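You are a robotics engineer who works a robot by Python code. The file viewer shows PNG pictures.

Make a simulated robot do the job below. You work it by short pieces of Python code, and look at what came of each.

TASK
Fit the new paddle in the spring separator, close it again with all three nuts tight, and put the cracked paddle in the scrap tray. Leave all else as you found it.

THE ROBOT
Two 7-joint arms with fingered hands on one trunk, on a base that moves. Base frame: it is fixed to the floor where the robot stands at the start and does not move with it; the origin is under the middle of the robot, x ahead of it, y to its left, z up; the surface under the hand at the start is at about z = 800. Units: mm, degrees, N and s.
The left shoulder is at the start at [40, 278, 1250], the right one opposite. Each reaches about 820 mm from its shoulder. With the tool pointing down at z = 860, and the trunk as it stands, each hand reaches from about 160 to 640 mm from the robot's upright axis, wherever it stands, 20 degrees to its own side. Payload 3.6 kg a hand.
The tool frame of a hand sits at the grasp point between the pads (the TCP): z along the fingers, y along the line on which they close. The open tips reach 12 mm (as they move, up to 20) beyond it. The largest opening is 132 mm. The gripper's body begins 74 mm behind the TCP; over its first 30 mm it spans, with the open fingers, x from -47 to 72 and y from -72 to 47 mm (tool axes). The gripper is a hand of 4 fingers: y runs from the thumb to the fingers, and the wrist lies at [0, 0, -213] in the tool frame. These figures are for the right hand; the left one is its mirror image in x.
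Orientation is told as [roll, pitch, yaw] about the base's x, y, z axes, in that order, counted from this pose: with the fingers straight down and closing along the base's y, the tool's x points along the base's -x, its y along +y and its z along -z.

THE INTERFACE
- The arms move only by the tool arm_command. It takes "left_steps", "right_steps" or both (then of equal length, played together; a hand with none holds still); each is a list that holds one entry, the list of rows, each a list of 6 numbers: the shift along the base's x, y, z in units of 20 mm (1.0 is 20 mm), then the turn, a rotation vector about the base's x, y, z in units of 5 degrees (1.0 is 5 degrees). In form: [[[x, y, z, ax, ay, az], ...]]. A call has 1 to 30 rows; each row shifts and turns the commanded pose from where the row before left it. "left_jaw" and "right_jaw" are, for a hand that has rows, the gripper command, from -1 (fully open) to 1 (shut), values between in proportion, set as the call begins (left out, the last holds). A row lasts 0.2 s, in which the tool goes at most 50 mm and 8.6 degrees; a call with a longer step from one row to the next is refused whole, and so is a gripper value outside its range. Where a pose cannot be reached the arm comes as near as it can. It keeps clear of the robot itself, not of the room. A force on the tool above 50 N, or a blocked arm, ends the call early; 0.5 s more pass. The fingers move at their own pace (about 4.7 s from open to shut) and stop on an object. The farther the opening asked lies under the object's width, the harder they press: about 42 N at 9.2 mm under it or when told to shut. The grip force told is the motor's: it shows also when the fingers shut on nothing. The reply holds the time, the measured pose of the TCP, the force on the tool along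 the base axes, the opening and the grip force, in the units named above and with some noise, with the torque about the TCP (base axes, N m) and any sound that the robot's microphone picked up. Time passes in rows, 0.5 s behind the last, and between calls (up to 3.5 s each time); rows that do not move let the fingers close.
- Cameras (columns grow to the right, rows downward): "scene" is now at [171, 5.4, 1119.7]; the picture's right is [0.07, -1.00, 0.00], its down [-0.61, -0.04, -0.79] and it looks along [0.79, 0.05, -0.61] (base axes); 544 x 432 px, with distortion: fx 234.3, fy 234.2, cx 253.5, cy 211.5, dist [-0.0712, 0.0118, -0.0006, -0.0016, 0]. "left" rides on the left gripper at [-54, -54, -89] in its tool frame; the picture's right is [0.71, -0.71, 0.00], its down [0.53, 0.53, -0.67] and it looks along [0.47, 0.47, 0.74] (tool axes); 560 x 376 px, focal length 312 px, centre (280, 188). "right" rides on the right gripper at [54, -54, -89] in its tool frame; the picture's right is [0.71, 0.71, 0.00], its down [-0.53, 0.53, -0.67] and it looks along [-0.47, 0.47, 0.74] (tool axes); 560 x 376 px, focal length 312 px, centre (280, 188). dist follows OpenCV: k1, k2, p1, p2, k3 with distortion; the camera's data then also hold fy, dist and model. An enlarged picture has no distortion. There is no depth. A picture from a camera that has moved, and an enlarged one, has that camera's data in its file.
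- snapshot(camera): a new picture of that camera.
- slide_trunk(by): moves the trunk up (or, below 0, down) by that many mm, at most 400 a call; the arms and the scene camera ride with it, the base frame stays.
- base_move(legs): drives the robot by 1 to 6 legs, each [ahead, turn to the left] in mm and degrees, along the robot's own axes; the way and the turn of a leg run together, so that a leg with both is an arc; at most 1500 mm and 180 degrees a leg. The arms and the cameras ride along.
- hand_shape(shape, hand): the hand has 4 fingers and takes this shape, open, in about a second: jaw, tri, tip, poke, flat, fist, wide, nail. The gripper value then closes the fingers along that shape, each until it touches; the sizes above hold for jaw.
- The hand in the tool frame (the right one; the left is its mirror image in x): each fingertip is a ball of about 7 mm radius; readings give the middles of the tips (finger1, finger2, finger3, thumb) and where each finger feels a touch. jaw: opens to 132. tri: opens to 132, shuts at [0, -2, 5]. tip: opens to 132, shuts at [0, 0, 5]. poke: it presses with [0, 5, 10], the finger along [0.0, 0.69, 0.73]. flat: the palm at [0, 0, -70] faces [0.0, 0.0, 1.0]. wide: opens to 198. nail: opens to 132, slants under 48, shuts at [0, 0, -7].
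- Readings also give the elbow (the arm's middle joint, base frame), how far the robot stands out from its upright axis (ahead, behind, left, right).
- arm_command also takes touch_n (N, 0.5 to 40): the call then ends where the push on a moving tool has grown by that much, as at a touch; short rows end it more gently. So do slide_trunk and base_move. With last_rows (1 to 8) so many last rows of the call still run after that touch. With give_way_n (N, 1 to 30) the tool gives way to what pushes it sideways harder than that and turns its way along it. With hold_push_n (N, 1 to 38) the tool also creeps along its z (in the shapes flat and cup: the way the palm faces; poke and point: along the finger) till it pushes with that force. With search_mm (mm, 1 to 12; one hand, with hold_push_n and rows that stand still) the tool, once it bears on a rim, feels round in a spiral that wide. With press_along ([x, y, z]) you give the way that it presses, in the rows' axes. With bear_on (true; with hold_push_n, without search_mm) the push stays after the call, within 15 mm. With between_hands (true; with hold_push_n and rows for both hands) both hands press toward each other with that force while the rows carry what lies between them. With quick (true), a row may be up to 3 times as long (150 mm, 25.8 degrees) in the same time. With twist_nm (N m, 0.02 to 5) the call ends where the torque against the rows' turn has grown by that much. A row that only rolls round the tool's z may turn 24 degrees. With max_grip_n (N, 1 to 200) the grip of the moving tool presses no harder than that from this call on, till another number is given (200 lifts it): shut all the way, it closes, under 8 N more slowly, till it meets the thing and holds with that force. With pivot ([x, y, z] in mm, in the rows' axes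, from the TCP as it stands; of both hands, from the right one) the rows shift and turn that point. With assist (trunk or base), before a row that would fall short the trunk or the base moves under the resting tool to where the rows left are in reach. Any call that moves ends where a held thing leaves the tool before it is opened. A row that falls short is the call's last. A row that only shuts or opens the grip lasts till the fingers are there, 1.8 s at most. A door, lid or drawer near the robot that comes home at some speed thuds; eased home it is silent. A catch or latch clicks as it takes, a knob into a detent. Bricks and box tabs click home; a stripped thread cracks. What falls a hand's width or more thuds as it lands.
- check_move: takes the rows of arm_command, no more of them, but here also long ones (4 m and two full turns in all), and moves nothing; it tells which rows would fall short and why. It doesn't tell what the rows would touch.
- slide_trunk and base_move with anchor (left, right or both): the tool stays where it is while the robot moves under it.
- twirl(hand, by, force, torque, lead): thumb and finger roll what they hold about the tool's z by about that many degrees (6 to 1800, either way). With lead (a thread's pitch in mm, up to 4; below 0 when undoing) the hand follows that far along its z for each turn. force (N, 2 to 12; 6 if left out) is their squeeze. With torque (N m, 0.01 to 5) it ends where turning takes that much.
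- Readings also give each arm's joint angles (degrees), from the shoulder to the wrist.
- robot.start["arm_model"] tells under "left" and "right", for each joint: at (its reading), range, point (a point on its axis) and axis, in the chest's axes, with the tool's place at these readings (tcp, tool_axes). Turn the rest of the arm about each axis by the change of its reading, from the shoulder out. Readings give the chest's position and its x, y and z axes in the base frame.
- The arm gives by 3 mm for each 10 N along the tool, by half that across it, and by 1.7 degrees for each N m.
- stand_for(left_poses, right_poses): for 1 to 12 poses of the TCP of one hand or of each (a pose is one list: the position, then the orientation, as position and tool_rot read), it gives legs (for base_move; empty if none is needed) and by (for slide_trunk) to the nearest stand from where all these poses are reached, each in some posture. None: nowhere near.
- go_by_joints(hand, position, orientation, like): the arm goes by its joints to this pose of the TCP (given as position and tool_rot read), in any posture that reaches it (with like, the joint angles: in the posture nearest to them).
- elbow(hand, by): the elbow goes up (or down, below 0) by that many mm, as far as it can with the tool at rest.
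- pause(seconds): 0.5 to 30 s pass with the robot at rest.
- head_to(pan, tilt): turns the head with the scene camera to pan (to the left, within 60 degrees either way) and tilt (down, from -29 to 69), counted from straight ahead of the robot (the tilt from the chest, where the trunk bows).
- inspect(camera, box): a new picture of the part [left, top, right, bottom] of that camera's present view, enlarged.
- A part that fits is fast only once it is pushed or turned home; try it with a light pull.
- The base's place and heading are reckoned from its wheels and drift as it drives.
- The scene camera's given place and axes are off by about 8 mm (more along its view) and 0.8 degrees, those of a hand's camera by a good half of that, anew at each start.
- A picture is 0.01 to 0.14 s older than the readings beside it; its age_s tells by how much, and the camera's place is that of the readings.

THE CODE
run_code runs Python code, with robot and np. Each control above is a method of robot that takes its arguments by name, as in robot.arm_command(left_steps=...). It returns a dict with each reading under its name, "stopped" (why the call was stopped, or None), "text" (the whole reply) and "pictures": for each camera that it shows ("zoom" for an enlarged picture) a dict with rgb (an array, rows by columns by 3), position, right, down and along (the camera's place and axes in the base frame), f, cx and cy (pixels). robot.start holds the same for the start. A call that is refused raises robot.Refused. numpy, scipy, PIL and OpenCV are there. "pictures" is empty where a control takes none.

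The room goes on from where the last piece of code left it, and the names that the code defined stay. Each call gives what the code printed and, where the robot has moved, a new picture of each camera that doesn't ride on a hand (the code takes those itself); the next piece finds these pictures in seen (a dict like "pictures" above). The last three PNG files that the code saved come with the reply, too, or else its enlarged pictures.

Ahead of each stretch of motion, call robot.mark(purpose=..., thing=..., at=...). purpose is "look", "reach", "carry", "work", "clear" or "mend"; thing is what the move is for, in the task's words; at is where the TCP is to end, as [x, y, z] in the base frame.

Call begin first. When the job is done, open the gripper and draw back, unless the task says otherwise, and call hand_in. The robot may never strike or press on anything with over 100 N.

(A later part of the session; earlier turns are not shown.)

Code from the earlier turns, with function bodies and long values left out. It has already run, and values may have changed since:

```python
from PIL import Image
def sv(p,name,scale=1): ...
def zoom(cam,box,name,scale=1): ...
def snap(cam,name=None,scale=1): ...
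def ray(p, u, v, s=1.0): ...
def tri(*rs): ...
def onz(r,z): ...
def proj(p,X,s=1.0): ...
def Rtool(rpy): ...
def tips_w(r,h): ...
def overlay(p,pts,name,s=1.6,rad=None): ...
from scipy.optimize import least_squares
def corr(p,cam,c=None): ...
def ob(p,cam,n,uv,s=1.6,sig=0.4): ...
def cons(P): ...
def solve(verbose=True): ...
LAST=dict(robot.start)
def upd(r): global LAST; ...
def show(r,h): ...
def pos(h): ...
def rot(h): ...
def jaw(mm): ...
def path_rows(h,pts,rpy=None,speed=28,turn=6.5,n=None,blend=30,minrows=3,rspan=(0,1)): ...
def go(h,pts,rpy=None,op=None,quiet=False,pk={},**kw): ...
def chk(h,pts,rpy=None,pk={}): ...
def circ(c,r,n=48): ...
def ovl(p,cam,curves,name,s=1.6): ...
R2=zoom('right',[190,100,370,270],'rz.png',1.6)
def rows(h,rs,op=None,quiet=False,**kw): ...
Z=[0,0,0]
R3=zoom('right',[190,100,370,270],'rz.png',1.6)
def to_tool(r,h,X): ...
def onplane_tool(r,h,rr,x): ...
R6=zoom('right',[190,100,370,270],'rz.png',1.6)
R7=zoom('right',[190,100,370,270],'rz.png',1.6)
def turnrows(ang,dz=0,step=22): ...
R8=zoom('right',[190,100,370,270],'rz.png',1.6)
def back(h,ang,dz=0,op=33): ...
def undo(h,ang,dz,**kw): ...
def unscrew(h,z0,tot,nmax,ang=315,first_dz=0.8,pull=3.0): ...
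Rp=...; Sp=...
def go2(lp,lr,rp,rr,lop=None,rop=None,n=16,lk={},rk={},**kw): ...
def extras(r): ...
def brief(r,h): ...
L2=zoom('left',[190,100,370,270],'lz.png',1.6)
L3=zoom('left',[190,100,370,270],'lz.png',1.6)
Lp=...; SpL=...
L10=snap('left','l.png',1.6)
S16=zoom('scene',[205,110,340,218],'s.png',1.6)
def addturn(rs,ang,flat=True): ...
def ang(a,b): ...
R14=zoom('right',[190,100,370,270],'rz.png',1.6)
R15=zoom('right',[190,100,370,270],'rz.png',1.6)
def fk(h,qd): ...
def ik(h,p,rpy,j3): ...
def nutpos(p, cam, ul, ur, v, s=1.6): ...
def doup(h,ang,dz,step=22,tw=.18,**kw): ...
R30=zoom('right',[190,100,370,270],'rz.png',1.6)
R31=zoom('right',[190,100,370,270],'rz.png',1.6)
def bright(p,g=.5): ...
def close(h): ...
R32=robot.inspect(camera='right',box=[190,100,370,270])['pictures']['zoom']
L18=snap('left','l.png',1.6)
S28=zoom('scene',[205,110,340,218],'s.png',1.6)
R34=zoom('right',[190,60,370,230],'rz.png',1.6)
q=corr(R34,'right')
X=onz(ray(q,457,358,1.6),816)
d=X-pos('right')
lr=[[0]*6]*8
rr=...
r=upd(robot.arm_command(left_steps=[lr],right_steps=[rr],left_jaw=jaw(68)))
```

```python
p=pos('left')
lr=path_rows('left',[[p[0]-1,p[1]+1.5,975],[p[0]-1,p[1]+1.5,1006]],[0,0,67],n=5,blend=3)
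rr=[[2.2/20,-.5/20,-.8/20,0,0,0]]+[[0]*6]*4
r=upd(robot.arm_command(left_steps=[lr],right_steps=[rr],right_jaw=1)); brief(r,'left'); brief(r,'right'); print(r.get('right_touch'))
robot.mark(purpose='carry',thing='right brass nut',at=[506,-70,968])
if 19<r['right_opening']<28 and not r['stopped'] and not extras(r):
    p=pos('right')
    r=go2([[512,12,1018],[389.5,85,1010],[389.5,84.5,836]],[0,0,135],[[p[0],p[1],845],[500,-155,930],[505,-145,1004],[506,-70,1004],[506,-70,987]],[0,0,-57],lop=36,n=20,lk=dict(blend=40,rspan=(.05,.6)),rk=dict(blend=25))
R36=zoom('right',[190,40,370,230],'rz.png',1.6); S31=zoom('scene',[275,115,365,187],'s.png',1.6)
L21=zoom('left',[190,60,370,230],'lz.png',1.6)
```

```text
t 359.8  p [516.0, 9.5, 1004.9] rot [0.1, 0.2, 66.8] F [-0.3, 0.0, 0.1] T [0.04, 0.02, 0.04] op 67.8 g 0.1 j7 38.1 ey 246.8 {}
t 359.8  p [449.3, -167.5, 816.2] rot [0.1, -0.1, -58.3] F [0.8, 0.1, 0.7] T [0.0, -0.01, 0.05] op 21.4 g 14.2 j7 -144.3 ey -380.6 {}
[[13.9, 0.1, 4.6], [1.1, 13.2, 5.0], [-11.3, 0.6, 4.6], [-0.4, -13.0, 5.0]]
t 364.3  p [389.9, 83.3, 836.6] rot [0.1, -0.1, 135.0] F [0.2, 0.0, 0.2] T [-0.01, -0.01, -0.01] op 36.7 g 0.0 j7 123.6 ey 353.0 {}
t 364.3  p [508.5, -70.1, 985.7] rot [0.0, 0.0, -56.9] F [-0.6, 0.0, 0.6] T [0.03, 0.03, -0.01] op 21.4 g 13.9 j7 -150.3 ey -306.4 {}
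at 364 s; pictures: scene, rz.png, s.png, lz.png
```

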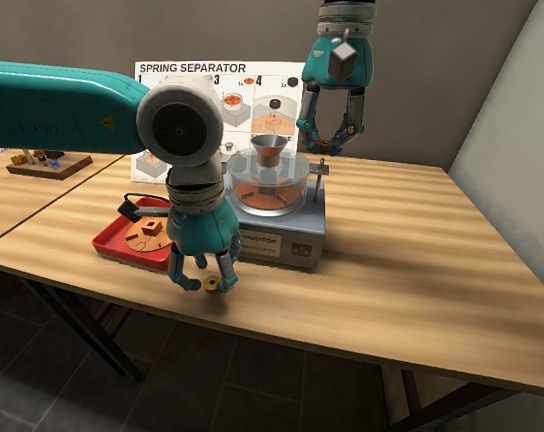

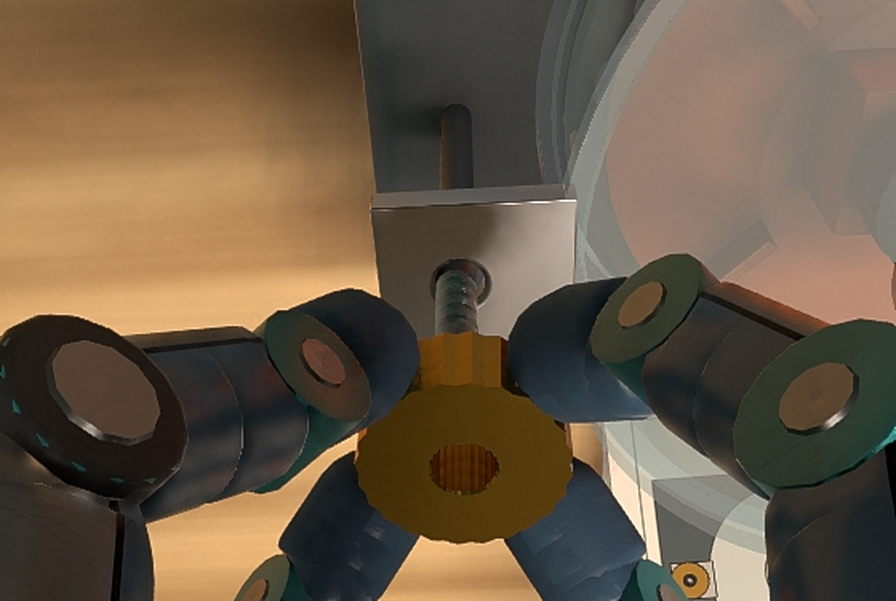

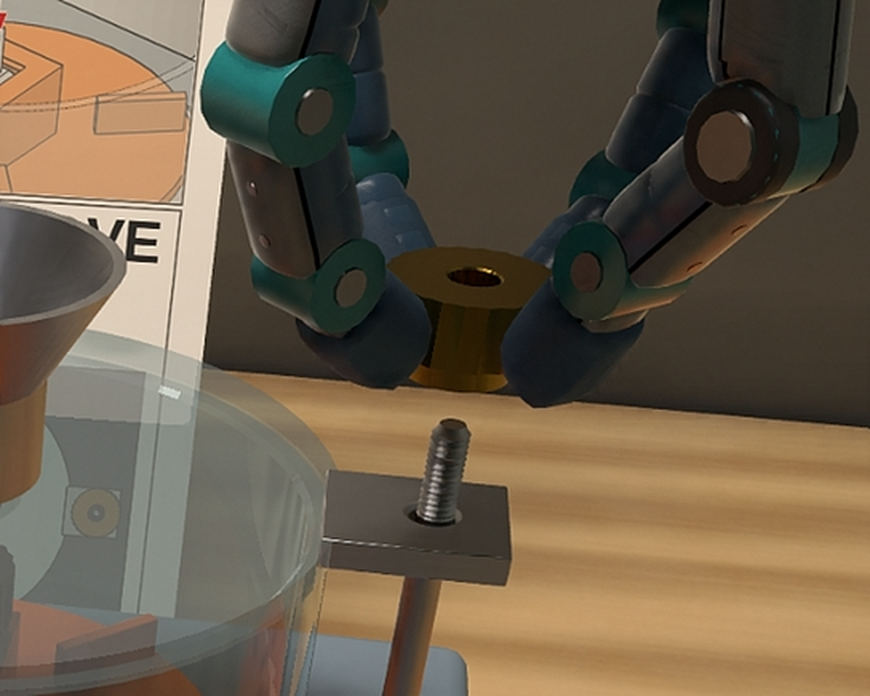

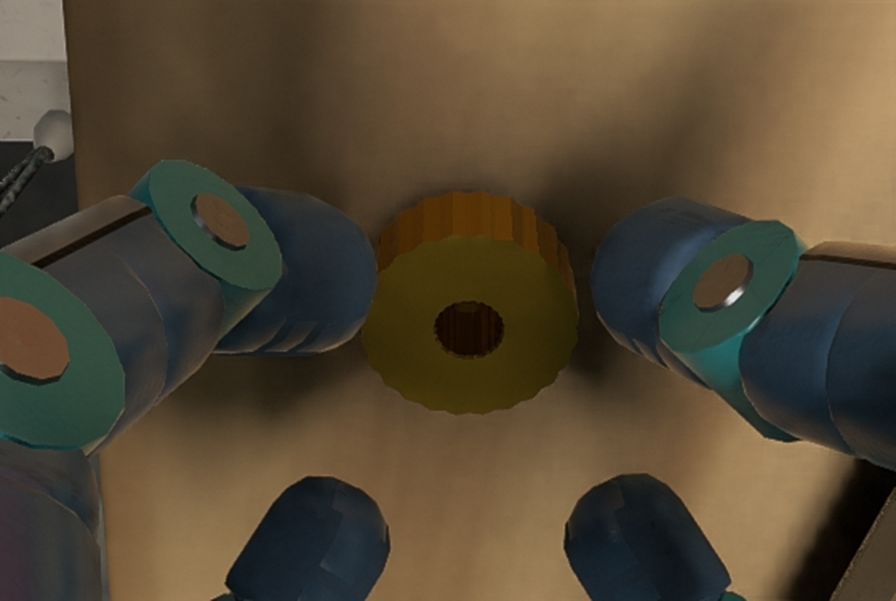

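```python
out=[]
for pic,spic,nv,sv_,pb,tip in [(Rp,Sp,(452,473),(487,291),(457,125),(448,448)),(R36,S31,(464,469),(475,276),(456,118),(452,423))]:
    q=corr(pic,'right'); qs=corr(spic,'scene')
    # tie both cameras to the post, then triangulate the nut
    a=onz(ray(q,*pb,1.6),885.9); b=onz(ray(qs,*tip,1.6),964.1)
    o1,d1=ray(q,*nv,1.6);o2,d2=ray(qs,*sv_,1.6)
    N,e=tri((o1-[a[0],a[1],0],d1),(o2-[b[0],b[1],0],d2)); print(a,b,N,e); out.append(N)
print(out[1]-out[0])
```

```text
[504.7 -70.1 885.9] [506.3 -70.  964.1] [ -0.7  -0.9 989.7] [0.2, 0.2]
[505.8 -69.1 885.9] [506.7 -70.  964.1] [  3.    0.3 986.4] [0.2, 0.2]
[ 3.6  1.2 -3.3]
at 364 s; pictures: none, as the robot has not moved
```

```python
r=rows('right',[[-1.3,-.3,-.8]]*2+[[0,0,-1.5]]*14,touch_n=3,quiet=True); brief(r,'right')
R37=zoom('right',[190,100,370,270],'rz.png',1.6); S32=zoom('scene',[275,115,365,187],'s.png',1.6)
```

```text
t 368.0 stopped in row 16 (right hand): the force on the tool changed by as much as was asked; the p [506.0, -70.6, 968.0] rot [0.0, 0.0, -56.9] F [-0.5, -1.3, 0.0] T [-0.05, -0.02, -0.04] op 22.0 g 17.7 j7 -149.8 ey -307.3 {}
at 368 s; pictures: scene, rz.png, s.png
```

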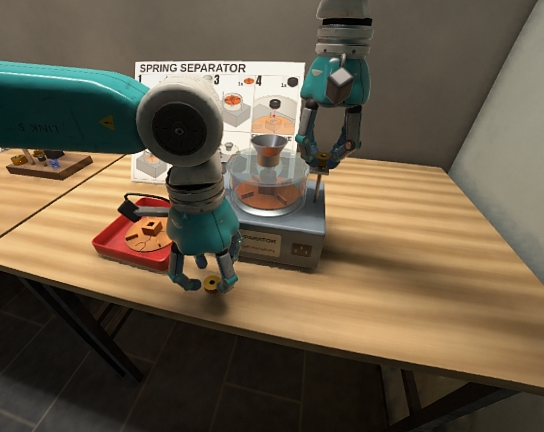

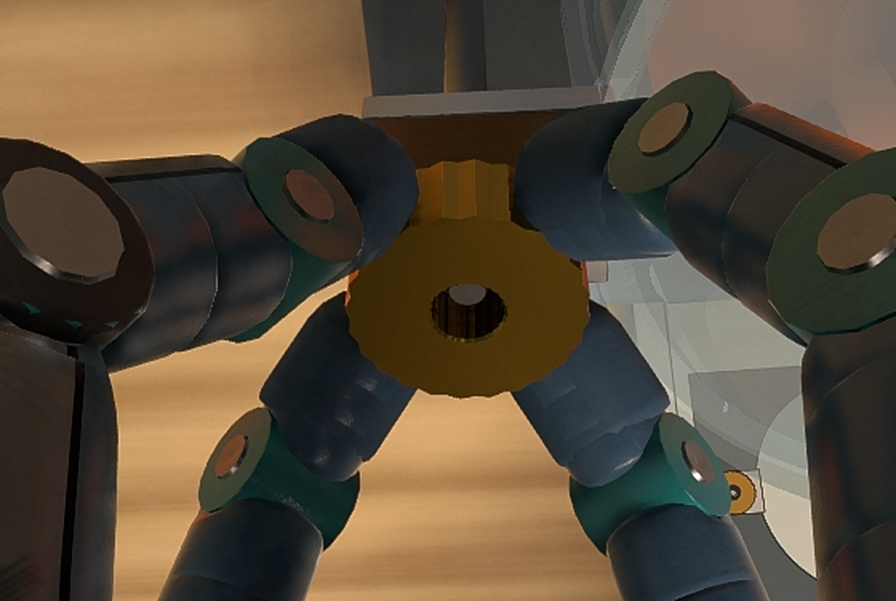

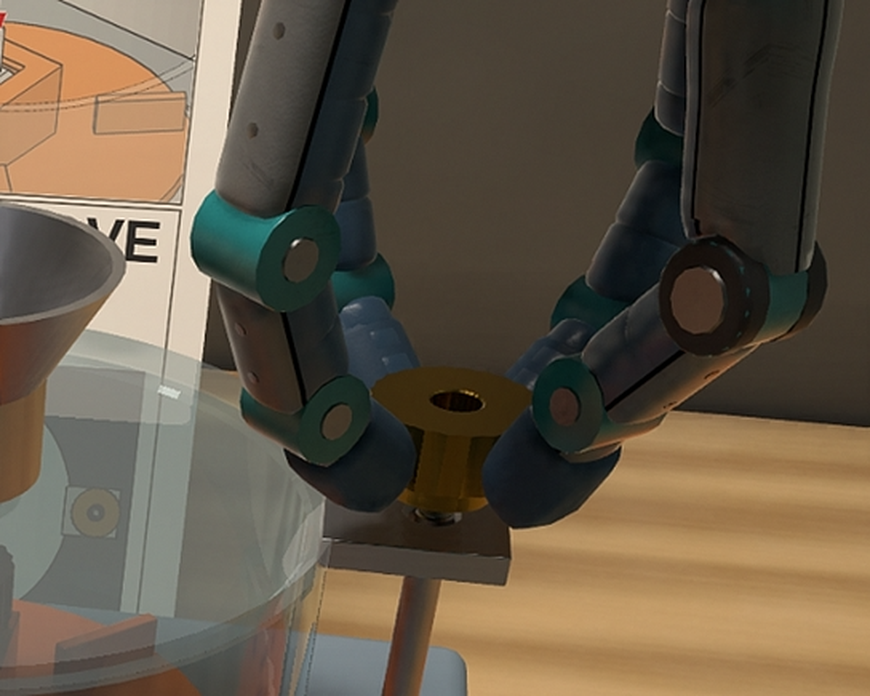

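```python
robot.mark(purpose='work',thing='right brass nut',at=[506,-70,964])
rs=[[0,.4,-.8]]+turnrows(-315,-1.2,step=18)+[Z,Z]
t=robot.check_move(right_steps=[[list(np.array(list(x)+[0]*(6-len(x)),float)/[20,20,20,5,5,5]) for x in rs]])['text']; print(t[:60])
ims=[close('right')]
if t.startswith('every row'):
    r=rows('right',rs,twist_nm=.18,quiet=True); brief(r,'right'); inR=315; ims.append(close('right'))
    for i in range(3):
        if r['stopped'] or extras(r): break
        zexp=968.3-inR/360
        r=back('right',315,float(np.clip(.7*(zexp-r['right_position'][2]),-1,2))+(1.0 if i==0 else 0))
        if r['stopped'] or extras(r): break
        r=doup('right',315,-.9,step=22 if i<2 else 18,tw=.15); inR+=315; ims.append(close('right'))
Image.fromarray(np.hstack([bright(p,.6)[120:300,190:380] for p in ims])).save('seq.png')
```

```text
every row is in reach
right fingertips at the last pose, as 
t 372.9  p [506.5, -70.5, 966.4] rot [0.0, 0.1, -11.6] F [0.6, 0.72, 2.04] T [0.01, -0.04, 0.07] op 22.0 g 14.1 j7 162.2 ey -286.4 {}
t 377.7  p [507.1, -72.1, 965.9] rot [-0.1, 0.2, -56.6] F [-0.2, 0.4, -0.3] T [0.03, -0.02, 0.0] op 32.9 g 0.0 j7 -150.3 ey -309.9 {}
t 382.5  p [506.7, -71.3, 965.2] rot [0.1, 0.1, -11.8] F [1.2, 0.2, -0.1] T [0.03, 0.02, 0.04] op 24.2 g 20.0 j7 162.4 ey -287.8 {}
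t 387.2  p [505.6, -69.9, 965.9] rot [-0.2, 0.0, -56.5] F [0.8, 0.1, 0.3] T [0.0, 0.03, 0.02] op 33.3 g 0.0 j7 -150.1 ey -307.3 {}
t 392.0  p [507.7, -69.6, 964.2] rot [0.1, 0.0, -11.7] F [-0.6, -0.2, 0.2] T [0.0, -0.01, 0.04] op 24.9 g 20.1 j7 162.7 ey -290.9 {}
t 396.6  p [506.5, -71.5, 965.2] rot [-0.1, 0.0, -56.4] F [-0.7, -0.8, -0.1] T [-0.01, -0.01, -0.01] op 33.0 g 0.1 j7 -150.1 ey -308.5 {}
t 402.5  p [506.0, -71.2, 965.2] rot [-0.1, 0.0, -11.5] F [0.4, 1.3, -1.5] T [0.02, 0.0, 0.01] op 22.7 g 20.1 j7 162.8 ey -286.8 {}
at 403 s; pictures: scene, seq.png
```

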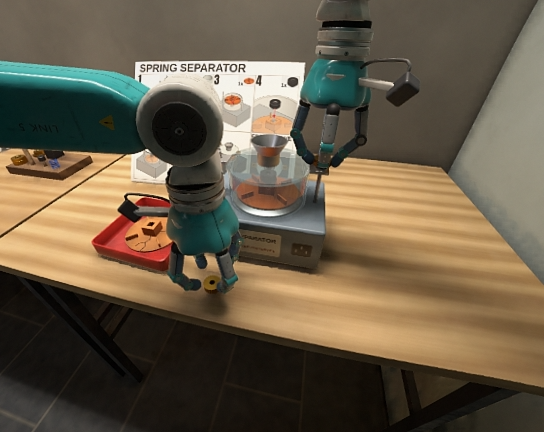

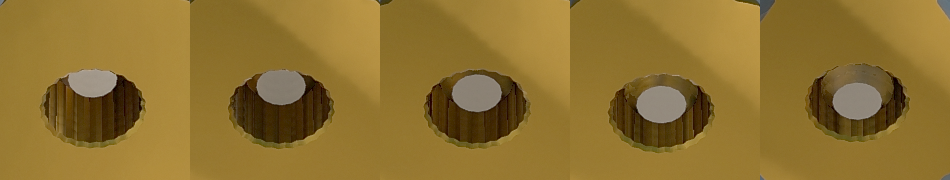

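```python
r=back('right',290,-.2)
r=rows('right',[Z,Z,Z]+[[0,0,-.02,0,0,-8]]*27,op=0,twist_nm=.13,quiet=True); brief(r,'right'); print(r['stopped'])
R38=zoom('right',[190,100,370,270],'rz.png',1.6); S33=zoom('scene',[275,115,365,187],'s.png',1.6)
```

```text
t 407.6  p [505.9, -71.0, 967.4] rot [-0.3, -0.2, -81.7] F [0.2, -0.3, 0.1] T [-0.02, 0.01, 0.02] op 31.9 g 0.1 j7 -124.9 ey -306.3 {}
t 414.9  p [506.6, -70.1, 965.4] rot [0.0, 0.0, 62.0] F [1.0, -0.1, -0.5] T [-0.02, -0.04, 0.03] op 20.7 g 20.8 j7 90.5 ey -296.5 {}
None
at 415 s; pictures: scene, rz.png, s.png
```

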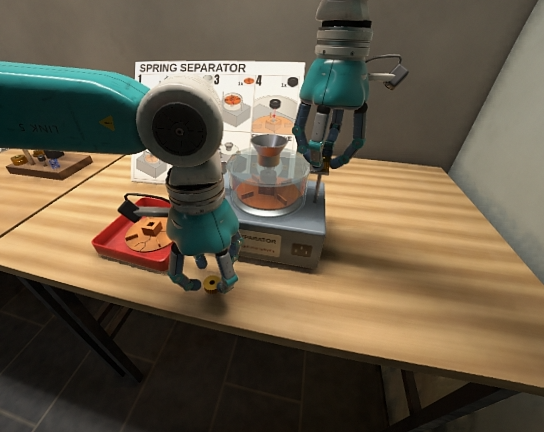

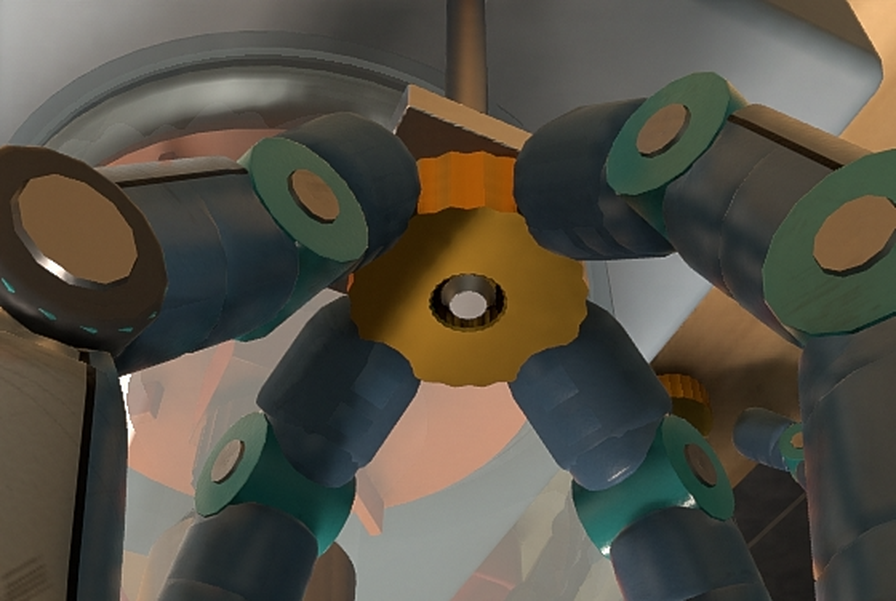

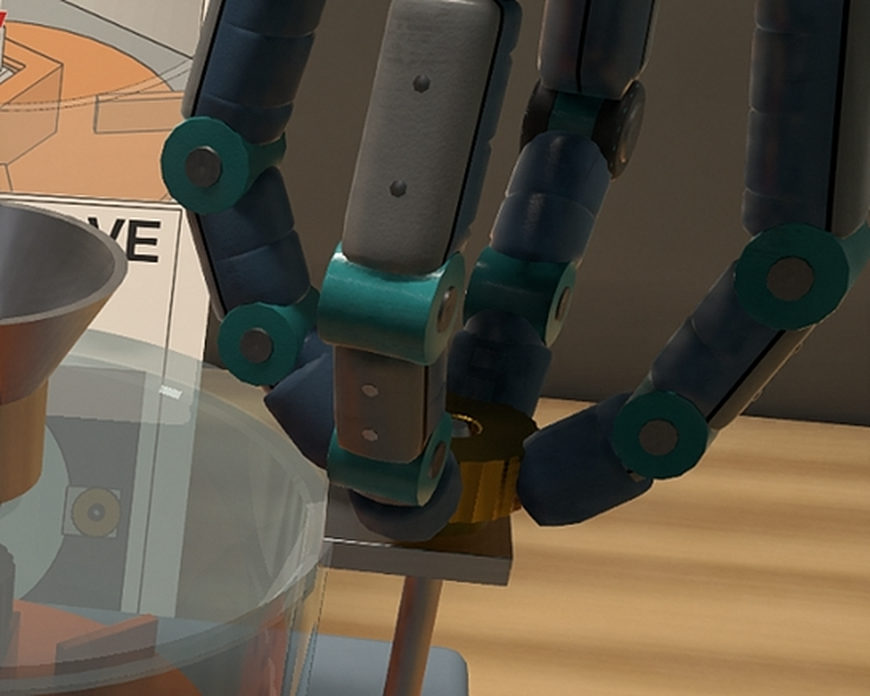

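```python
def snug(h,nmax=4,target=.15):
    for i in range(nmax):
        T=LAST[h+'_wrist_torque'][2]
        if T>=target: break
        a=float(np.clip((target+.015-T)/.005,4,18)); n=int(np.ceil(a/4))
        r=rows(h,[[0,0,0,0,0,-a/n]]*n,twist_nm=.15,quiet=True); brief(r,h)
        if r['stopped'] or extras(r): break
snug('right',2)
S34=zoom('scene',[205,110,340,218],'s.png',1.6); R38=zoom('right',[190,100,370,270],'rz.png',1.6)
```

```text
t 416.2  p [506.5, -70.3, 965.5] rot [-0.1, 0.0, 44.4] F [3.7, 0.5, -0.2] T [-0.02, -0.04, 0.07] op 20.7 g 20.2 j7 107.9 ey -298.3 {}
t 417.5  p [506.5, -70.5, 965.4] rot [0.1, 0.0, 26.5] F [2.1, 0.8, 0.6] T [-0.01, -0.02, 0.03] op 20.7 g 19.7 j7 125.5 ey -295.4 {}
at 417 s; pictures: scene, s.png, rz.png
```

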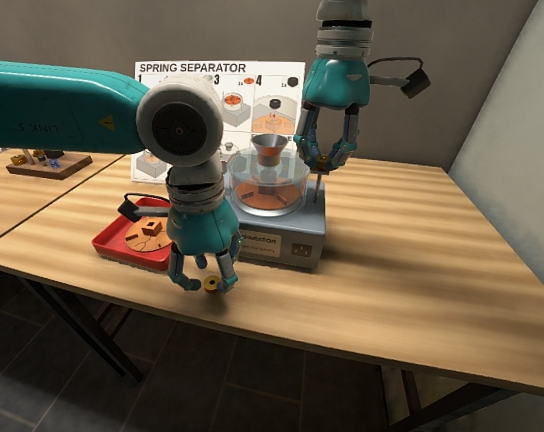

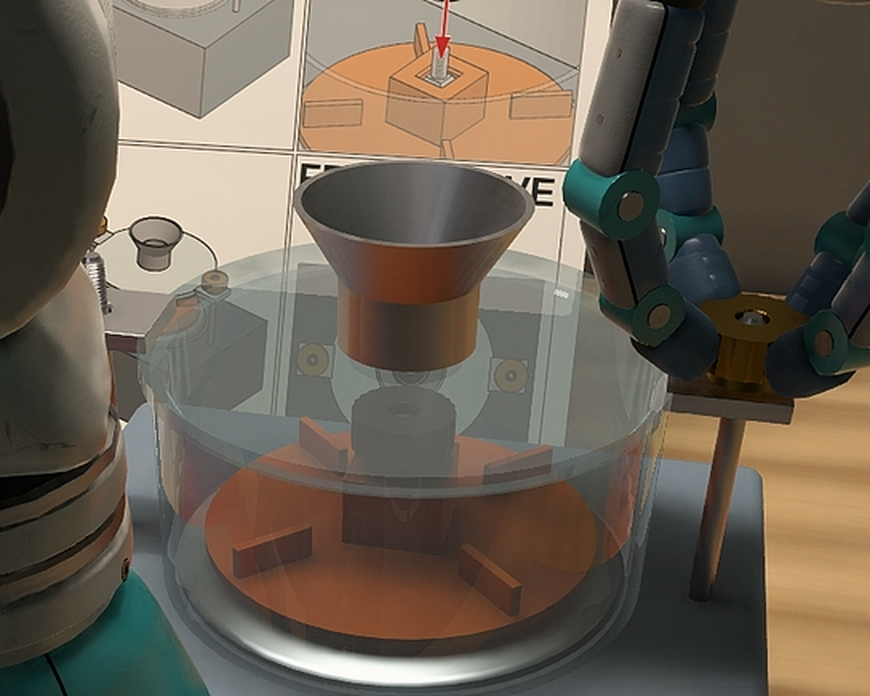

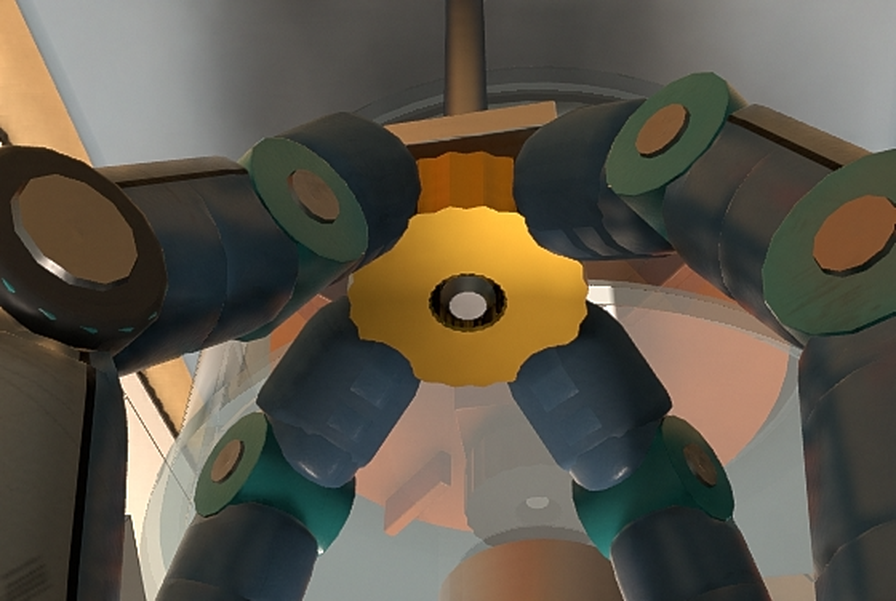

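```python
from scipy.ndimage import map_coordinates, gaussian_filter
def gray(p): return (p['rgb'].astype(float)).mean(2)
def rectify(p,cam,uv,z,half=15,res=30):
    q=corr(p,cam); c=onz(ray(q,*uv,1.6),z)
    a=q['along'].copy();a[2]=0;a/=np.linalg.norm(a); b=np.array([-a[1],a[0],0])
    g=np.arange(-half*res,half*res+1)/res
    X=c+g[None,:,None]*b+g[:,None,None]*a
    d=X-q['position']; zz=d@q['along']; u=q['cx']+q['f']*(d@q['right'])/zz; v=q['cy']+q['f']*(d@q['down'])/zz
    im=np.stack([map_coordinates(p['rgb'][...,k].astype(float),[v,u],order=3) for k in range(3)],-1)
    return np.clip(im,0,255),q,c,a,b
tiles=[]
for p,uv in [(R14,(472,304)),(R15,(463,311)),(R30,(459,321)),(R31,(463,301)),(R32,(463,301))]:
    im,q,c,a,b=rectify(p,'right',uv,930.3,15,15)
    print(q['position']-c)
    tiles.append((255*(im/255)**.45).astype(np.uint8))
tiles.append(tiles[-1]*0)
Image.fromarray(np.vstack([np.hstack(tiles[:3]),np.hstack(tiles[3:])])).save('seq.png')
```

```text
[-54.1 -58.8  91.3]
[  1.  -78.9  89. ]
[-67.  -46.   88.8]
[ 55.8 -58.2  91.5]
[ 40.5 -69.6  90.4]
at 417 s; pictures: seq.png
```

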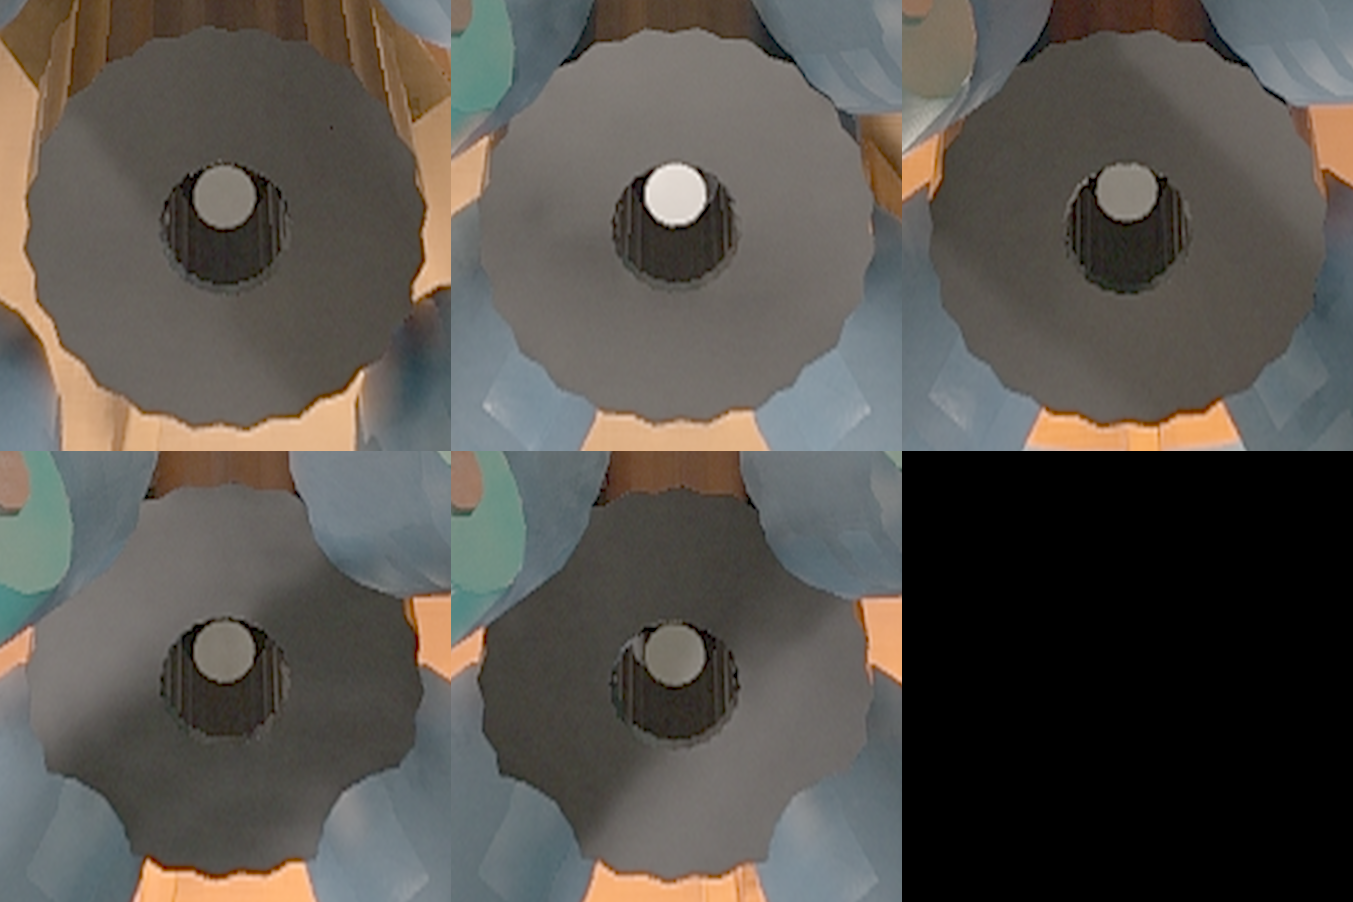

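```python
def edges(im,c,res,r0,r1,angs):
    out=[]
    rr=np.arange(r0,r1,.02)
    for t in angs:
        u=c[0]+res*rr*np.cos(t); v=c[1]+res*rr*np.sin(t)
        pr=np.stack([map_coordinates(im[...,k],[v,u],order=1) for k in range(3)],-1)
        g=np.linalg.norm(np.gradient(gaussian_filter(pr,(4,0)),axis=0),axis=1); i=g.argmax()
        if 3<i<len(rr)-4: out.append((u[i],v[i],g[i]))
    return np.array(out)
def depth_of(p,cam,uv,z,tipoff):
    res=30; im,q,c,a,b=rectify(p,cam,uv,z,15,res); o=15*res
    E=edges(im,(o,o),res,12.0,13.9,np.radians(np.arange(0,360,1.)))
    xy=(E[:,:2]-o)/res
    best=None
    for N in (24,):
      for ph in np.linspace(0,1,6,endpoint=False):
        def f(x):
            d=xy-x[:2]; t=np.arctan2(d[:,1],d[:,0]); s=np.abs(((t*N/2/np.pi-x[3])%1)-.5)*2
            return np.hypot(*d.T)-(x[2]+.4*(s-.5))
        s=least_squares(f,[0,0,13,ph],loss='cauchy',f_scale=.06)
        if best is None or s.cost<best.cost: best=s
    T=edges(im,(o,o+tipoff*res),res,1.5,2.7,np.radians(np.arange(-30,211,2.))); txy=(T[:,:2]-o)/res
    s=least_squares(lambda x:np.hypot(*(txy-x[:2]).T)-x[2],[0,tipoff,2.1],loss='cauchy',f_scale=.06)
    off=s.x[:2]-best.x[:2]; v=q['position']-(c+s.x[0]*b+s.x[1]*a)
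    dep=-off[1]*v[2]/np.hypot(v[0],v[1])*12.8/best.x[2]
    return dict(depth=round(dep,3),deg=round(dep*360),side=round(off[0],3),R=round(best.x[2],2),rt=round(s.x[2],2),inl=int((np.abs(best.fun)<.1).sum()))
for n,p,uv,to in [('orig',R14,(472,304),-1.85),('orig-44',R15,(463,311),-2),('1260',R30,(459,321),-2.3),('1476',R31,(463,301),-1.7),('1490',R32,(463,301),-1.5)]:
    print('black',n,depth_of(p,'right',uv,930.3,to))
for n,p,uv,to in [('orig',R2,(455,291),.3),('orig',R3,(466,302),.3),('after twirl',R6,(451,303),.2),('-60',R7,(461,306),.1),('-265',R8,(460,310),-.4),('now 1512',R38,(468,302),.4)]:
    print('R',n,depth_of(p,'right',uv,964.1,to))
for n,p,uv,to in [('orig',L2,(490,313),.3),('-16',L3,(479,306),.3)]:
    print('L',n,depth_of(p,'left',uv,964.1,to))
```

```text
black orig {'depth': np.float64(2.343), 'deg': 843, 'side': np.float64(-0.058), 'R': np.float64(13.35), 'rt': np.float64(2.03), 'inl': 298}
black orig-44 {'depth': np.float64(2.472), 'deg': 890, 'side': np.float64(-0.046), 'R': np.float64(13.11), 'rt': np.float64(2.01), 'inl': 283}
black 1260 {'depth': np.float64(2.847), 'deg': 1025, 'side': np.float64(-0.059), 'R': np.float64(13.18), 'rt': np.float64(2.0), 'inl': 251}
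black 1476 {'depth': np.float64(2.253), 'deg': 811, 'side': np.float64(-0.054), 'R': np.float64(13.12), 'rt': np.float64(2.0), 'inl': 177}
black 1490 {'depth': np.float64(2.207), 'deg': 794, 'side': np.float64(-0.049), 'R': np.float64(13.07), 'rt': np.float64(1.97), 'inl': 171}
R orig {'depth': np.float64(-0.245), 'deg': -88, 'side': np.float64(0.003), 'R': np.float64(13.14), 'rt': np.float64(2.06), 'inl': 348}
R orig {'depth': np.float64(-0.235), 'deg': -85, 'side': np.float64(0.004), 'R': np.float64(12.81), 'rt': np.float64(2.01), 'inl': 314}
R after twirl {'depth': np.float64(-0.129), 'deg': -46, 'side': np.float64(0.015), 'R': np.float64(13.08), 'rt': np.float64(2.05), 'inl': 315}
R -60 {'depth': np.float64(0.019), 'deg': 7, 'side': np.float64(0.011), 'R': np.float64(12.97), 'rt': np.float64(2.0), 'inl': 236}
R -265 {'depth': np.float64(0.626), 'deg': 225, 'side': np.float64(-0.002), 'R': np.float64(13.13), 'rt': np.float64(2.04), 'inl': 215}
R now 1512 {'depth': np.float64(-0.43), 'deg': -155, 'side': np.float64(0.006), 'R': np.float64(12.96), 'rt': np.float64(2.04), 'inl': 204}
L orig {'depth': np.float64(-0.263), 'deg': -95, 'side': np.float64(-0.003), 'R': np.float64(13.03), 'rt': np.float64(2.05), 'inl': 294}
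L -16 {'depth': np.float64(-0.228), 'deg': -82, 'side': np.float64(0.003), 'R': np.float64(12.87), 'rt': np.float64(2.03), 'inl': 193}
at 417 s; pictures: none, as the robot has not moved
```

```python
r=rows('right',[[0,0,0,0,0,8]]*5,quiet=True); brief(r,'right')
robot.mark(purpose='clear',thing='right brass nut',at=[510,-135,1000])
r=rows('right',[Z,Z],op=34,quiet=True); brief(r,'right')
L21=zoom('left',[190,60,370,230],'lz0.png',1.6)
q=corr(L21,'left'); X=onz(ray(q,469,329,1.6),816); d=X-pos('left'); print(X,d)
robot.mark(purpose='reach',thing='left brass nut',at=[X[0],X[1],815.5])
p=pos('right'); pl=pos('left'); PR=p.copy()
r=go2([pl+[d[0]*.8,d[1]*.8,-6],[pl[0]+d[0]*.8,pl[1]+d[1]*.8,815.5]],[0,0,135],[[p[0],p[1],995],[510,-135,1000]],[0,0,66.5],n=8,lk=dict(blend=2),rk=dict(blend=12))
L22=zoom('left',[190,100,370,270],'lz.png',1.6)
S34=zoom('scene',[205,110,340,218],'s.png',1.6)
```

```text
t 418.8  p [506.5, -70.0, 965.5] rot [0.1, 0.0, 66.2] F [3.1, 0.7, 0.3] T [-0.01, -0.05, 0.01] op 20.7 g 20.1 j7 86.3 ey -298.5 {}
t 420.1  p [506.5, -70.1, 966.6] rot [0.1, 0.0, 66.3] F [0.82, 0.15, -1.19] T [0.01, 0.01, -0.05] op 33.1 g 0.0 j7 85.9 ey -298.5 {}
[389.2  85.2 816. ] [ -0.7   2.  -20.8]
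t 422.2  p [387.7, 85.2, 815.0] rot [0.1, -0.1, 135.0] F [-1.1, 0.2, 0.2] T [-0.03, 0.0, -0.02] op 36.7 g 0.0 j7 122.6 ey 354.0 {}
t 422.2  p [509.8, -136.6, 999.1] rot [0.1, 0.0, 66.3] F [0.0, 0.4, -0.7] T [-0.02, -0.04, 0.01] op 33.1 g 0.0 j7 82.4 ey -357.7 {}
at 422 s; pictures: scene, lz0.png, lz.png, s.png
```

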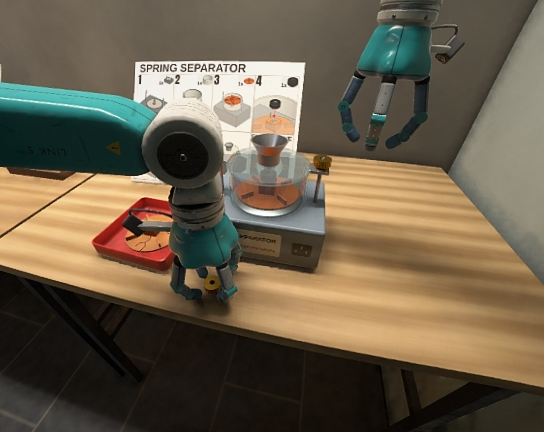

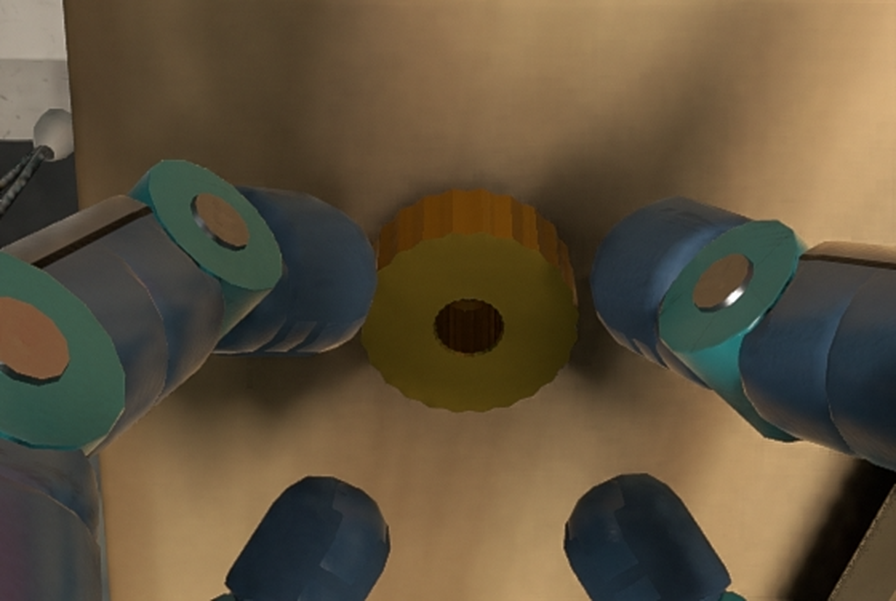

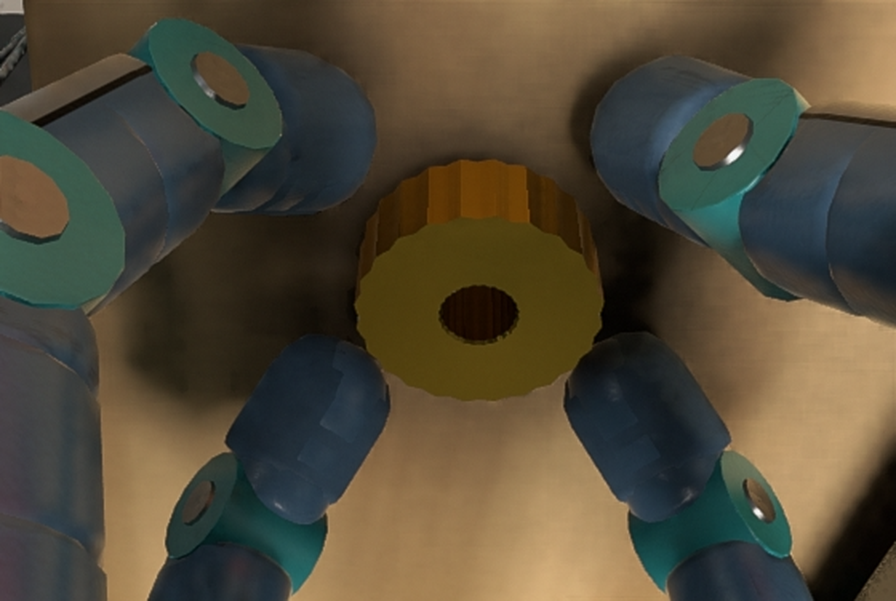

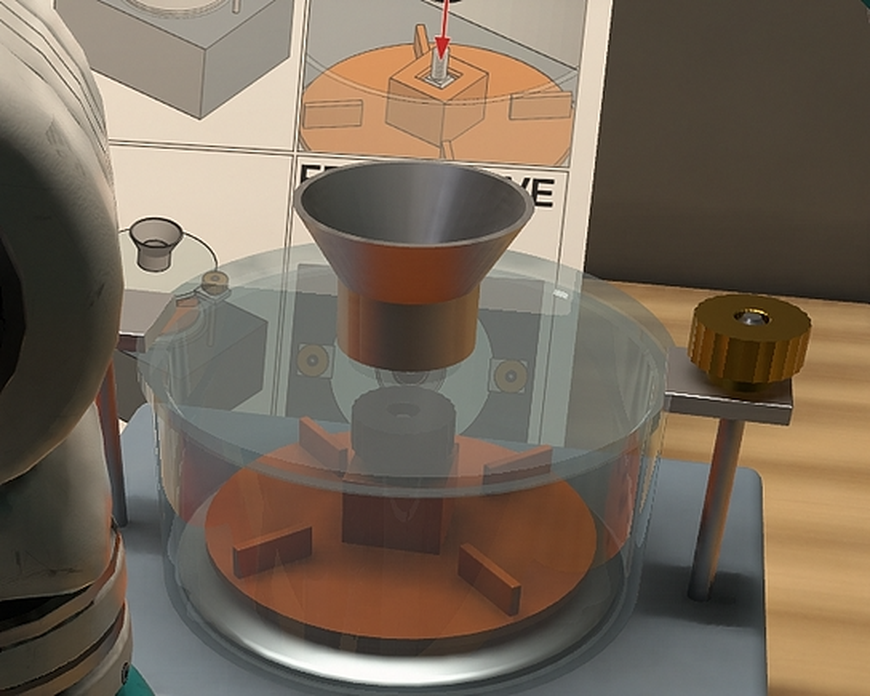

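```python
r=rows('left',[[0,-.6,0],Z,Z,Z],op=0,max_grip_n=20,quiet=True); brief(r,'left'); print(r.get('left_touch'))
robot.mark(purpose='carry',thing='left brass nut',at=[530.5,88.5,969])
if 19<r['left_opening']<28:
    p=pos('left')
    r=go('left',[[p[0],p[1]+3,998],[530,89,1004],[530.3,88.6,987]],[0,0,-174],pk=dict(n=18,blend=45,rspan=(.35,.95)),quiet=True); brief(r,'left')
L23=zoom('left',[190,40,370,230],'lz.png',1.6); S35=zoom('scene',[175,110,265,182],'s0.png',1.6)
S36=zoom('scene',[205,110,340,218],'s.png',1.6)
```

```text
t 423.9  p [387.7, 85.2, 815.0] rot [0.1, -0.1, 135.0] F [-0.1, -0.27, 0.08] T [0.01, -0.01, -0.02] op 23.7 g 20.4 j7 122.6 ey 354.0 {}
[[-13.4, -0.3, 5.4], [0.3, 14.1, 4.2], [12.6, -0.2, 4.4], [0.4, -12.7, 4.2]]
t 427.9  p [533.0, 86.8, 986.0] rot [-0.2, 0.0, -174.1] F [-0.5, 0.1, 0.0] T [0.0, 0.0, -0.02] op 23.7 g 20.2 j7 152.0 ey 307.5 {}
at 428 s; pictures: scene, lz.png, s0.png, s.png
```

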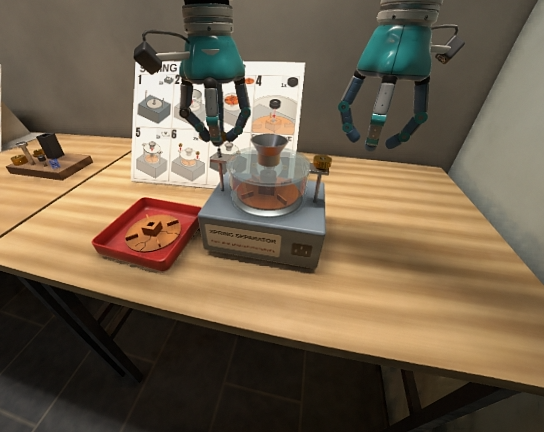

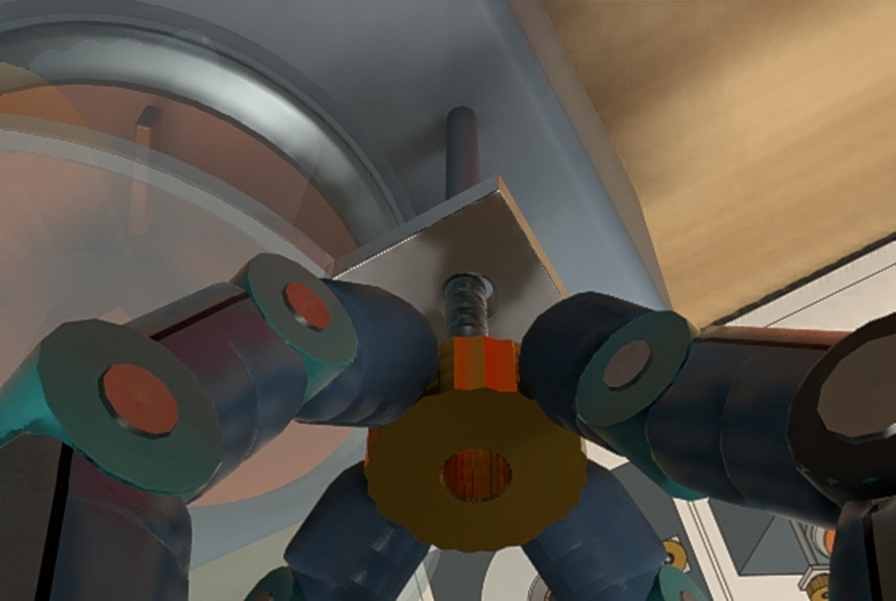

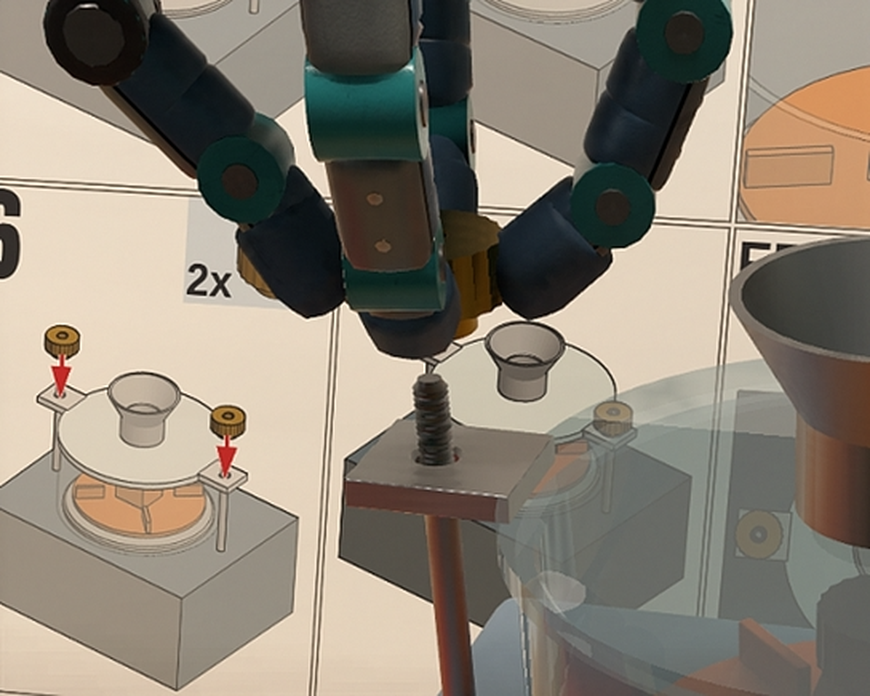

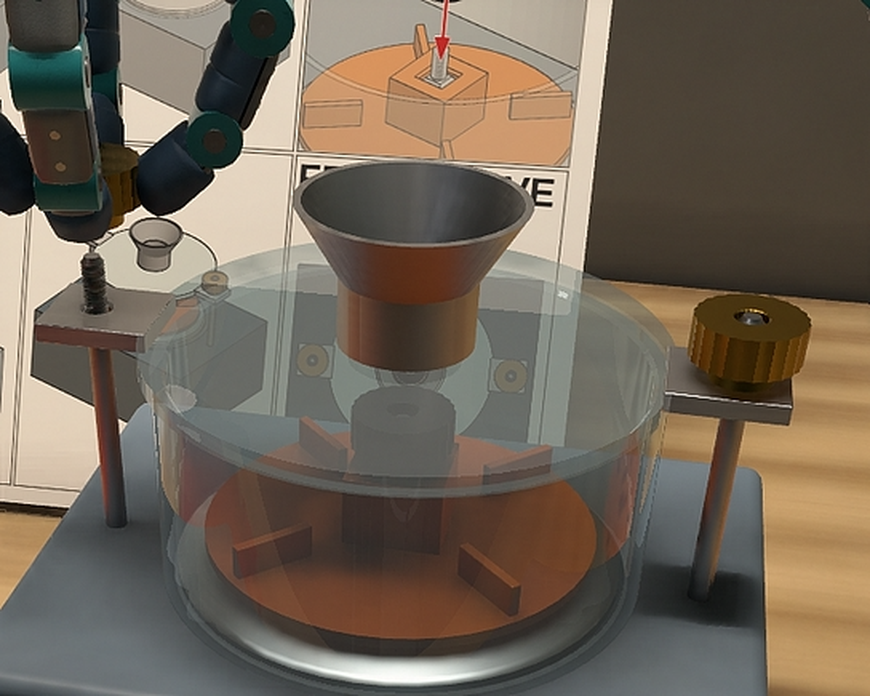

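```python
out=[]
for pic,spic,nv,sv_,pb,tip in [(Lp,SpL,(466,458),(413,257),(467,124),(431,401)),(L23,S35,(477,475),(421,232),(462,120),(430,379))]:
    q=corr(pic,'left'); qs=corr(spic,'scene')
    a=onz(ray(q,*pb,1.6),885.9); b=onz(ray(qs,*tip,1.6),964.1)
    o1,d1=ray(q,*nv,1.6);o2,d2=ray(qs,*sv_,1.6)
    N,e=tri((o1-[a[0],a[1],0],d1),(o2-[b[0],b[1],0],d2)); print(a,b,N,e); out.append(N)
d=out[1]-out[0]; print(d)
if np.abs(d[:2]).max()<5:
    r=rows('left',[[-d[0]*.4,-d[1]*.4,-.8]]*2+[[0,0,-1.5]]*15,touch_n=3,quiet=True); brief(r,'left')
L24=zoom('left',[190,100,370,270],'lz.png',1.6); S37=zoom('scene',[175,110,265,182],'s.png',1.6)
```

```text
[529.6  87.8 885.9] [530.2  88.1 964.1] [ -1.5   0.5 988.8] [0.2, 0.2]
[529.9  88.  885.9] [529.8  88.  964.1] [  2.1  -0.2 987.9] [0.1, 0.1]
[ 3.6 -0.8 -0.9]
t 431.7 stopped in row 16 (left hand): the force on the tool changed by as much as was asked; the  p [530.9, 88.2, 967.9] rot [-0.2, 0.0, -174.1] F [2.7, 1.4, -0.4] T [0.01, -0.04, 0.0] op 23.1 g 19.5 j7 152.1 ey 313.5 {}
at 432 s; pictures: scene, lz.png, s.png
```

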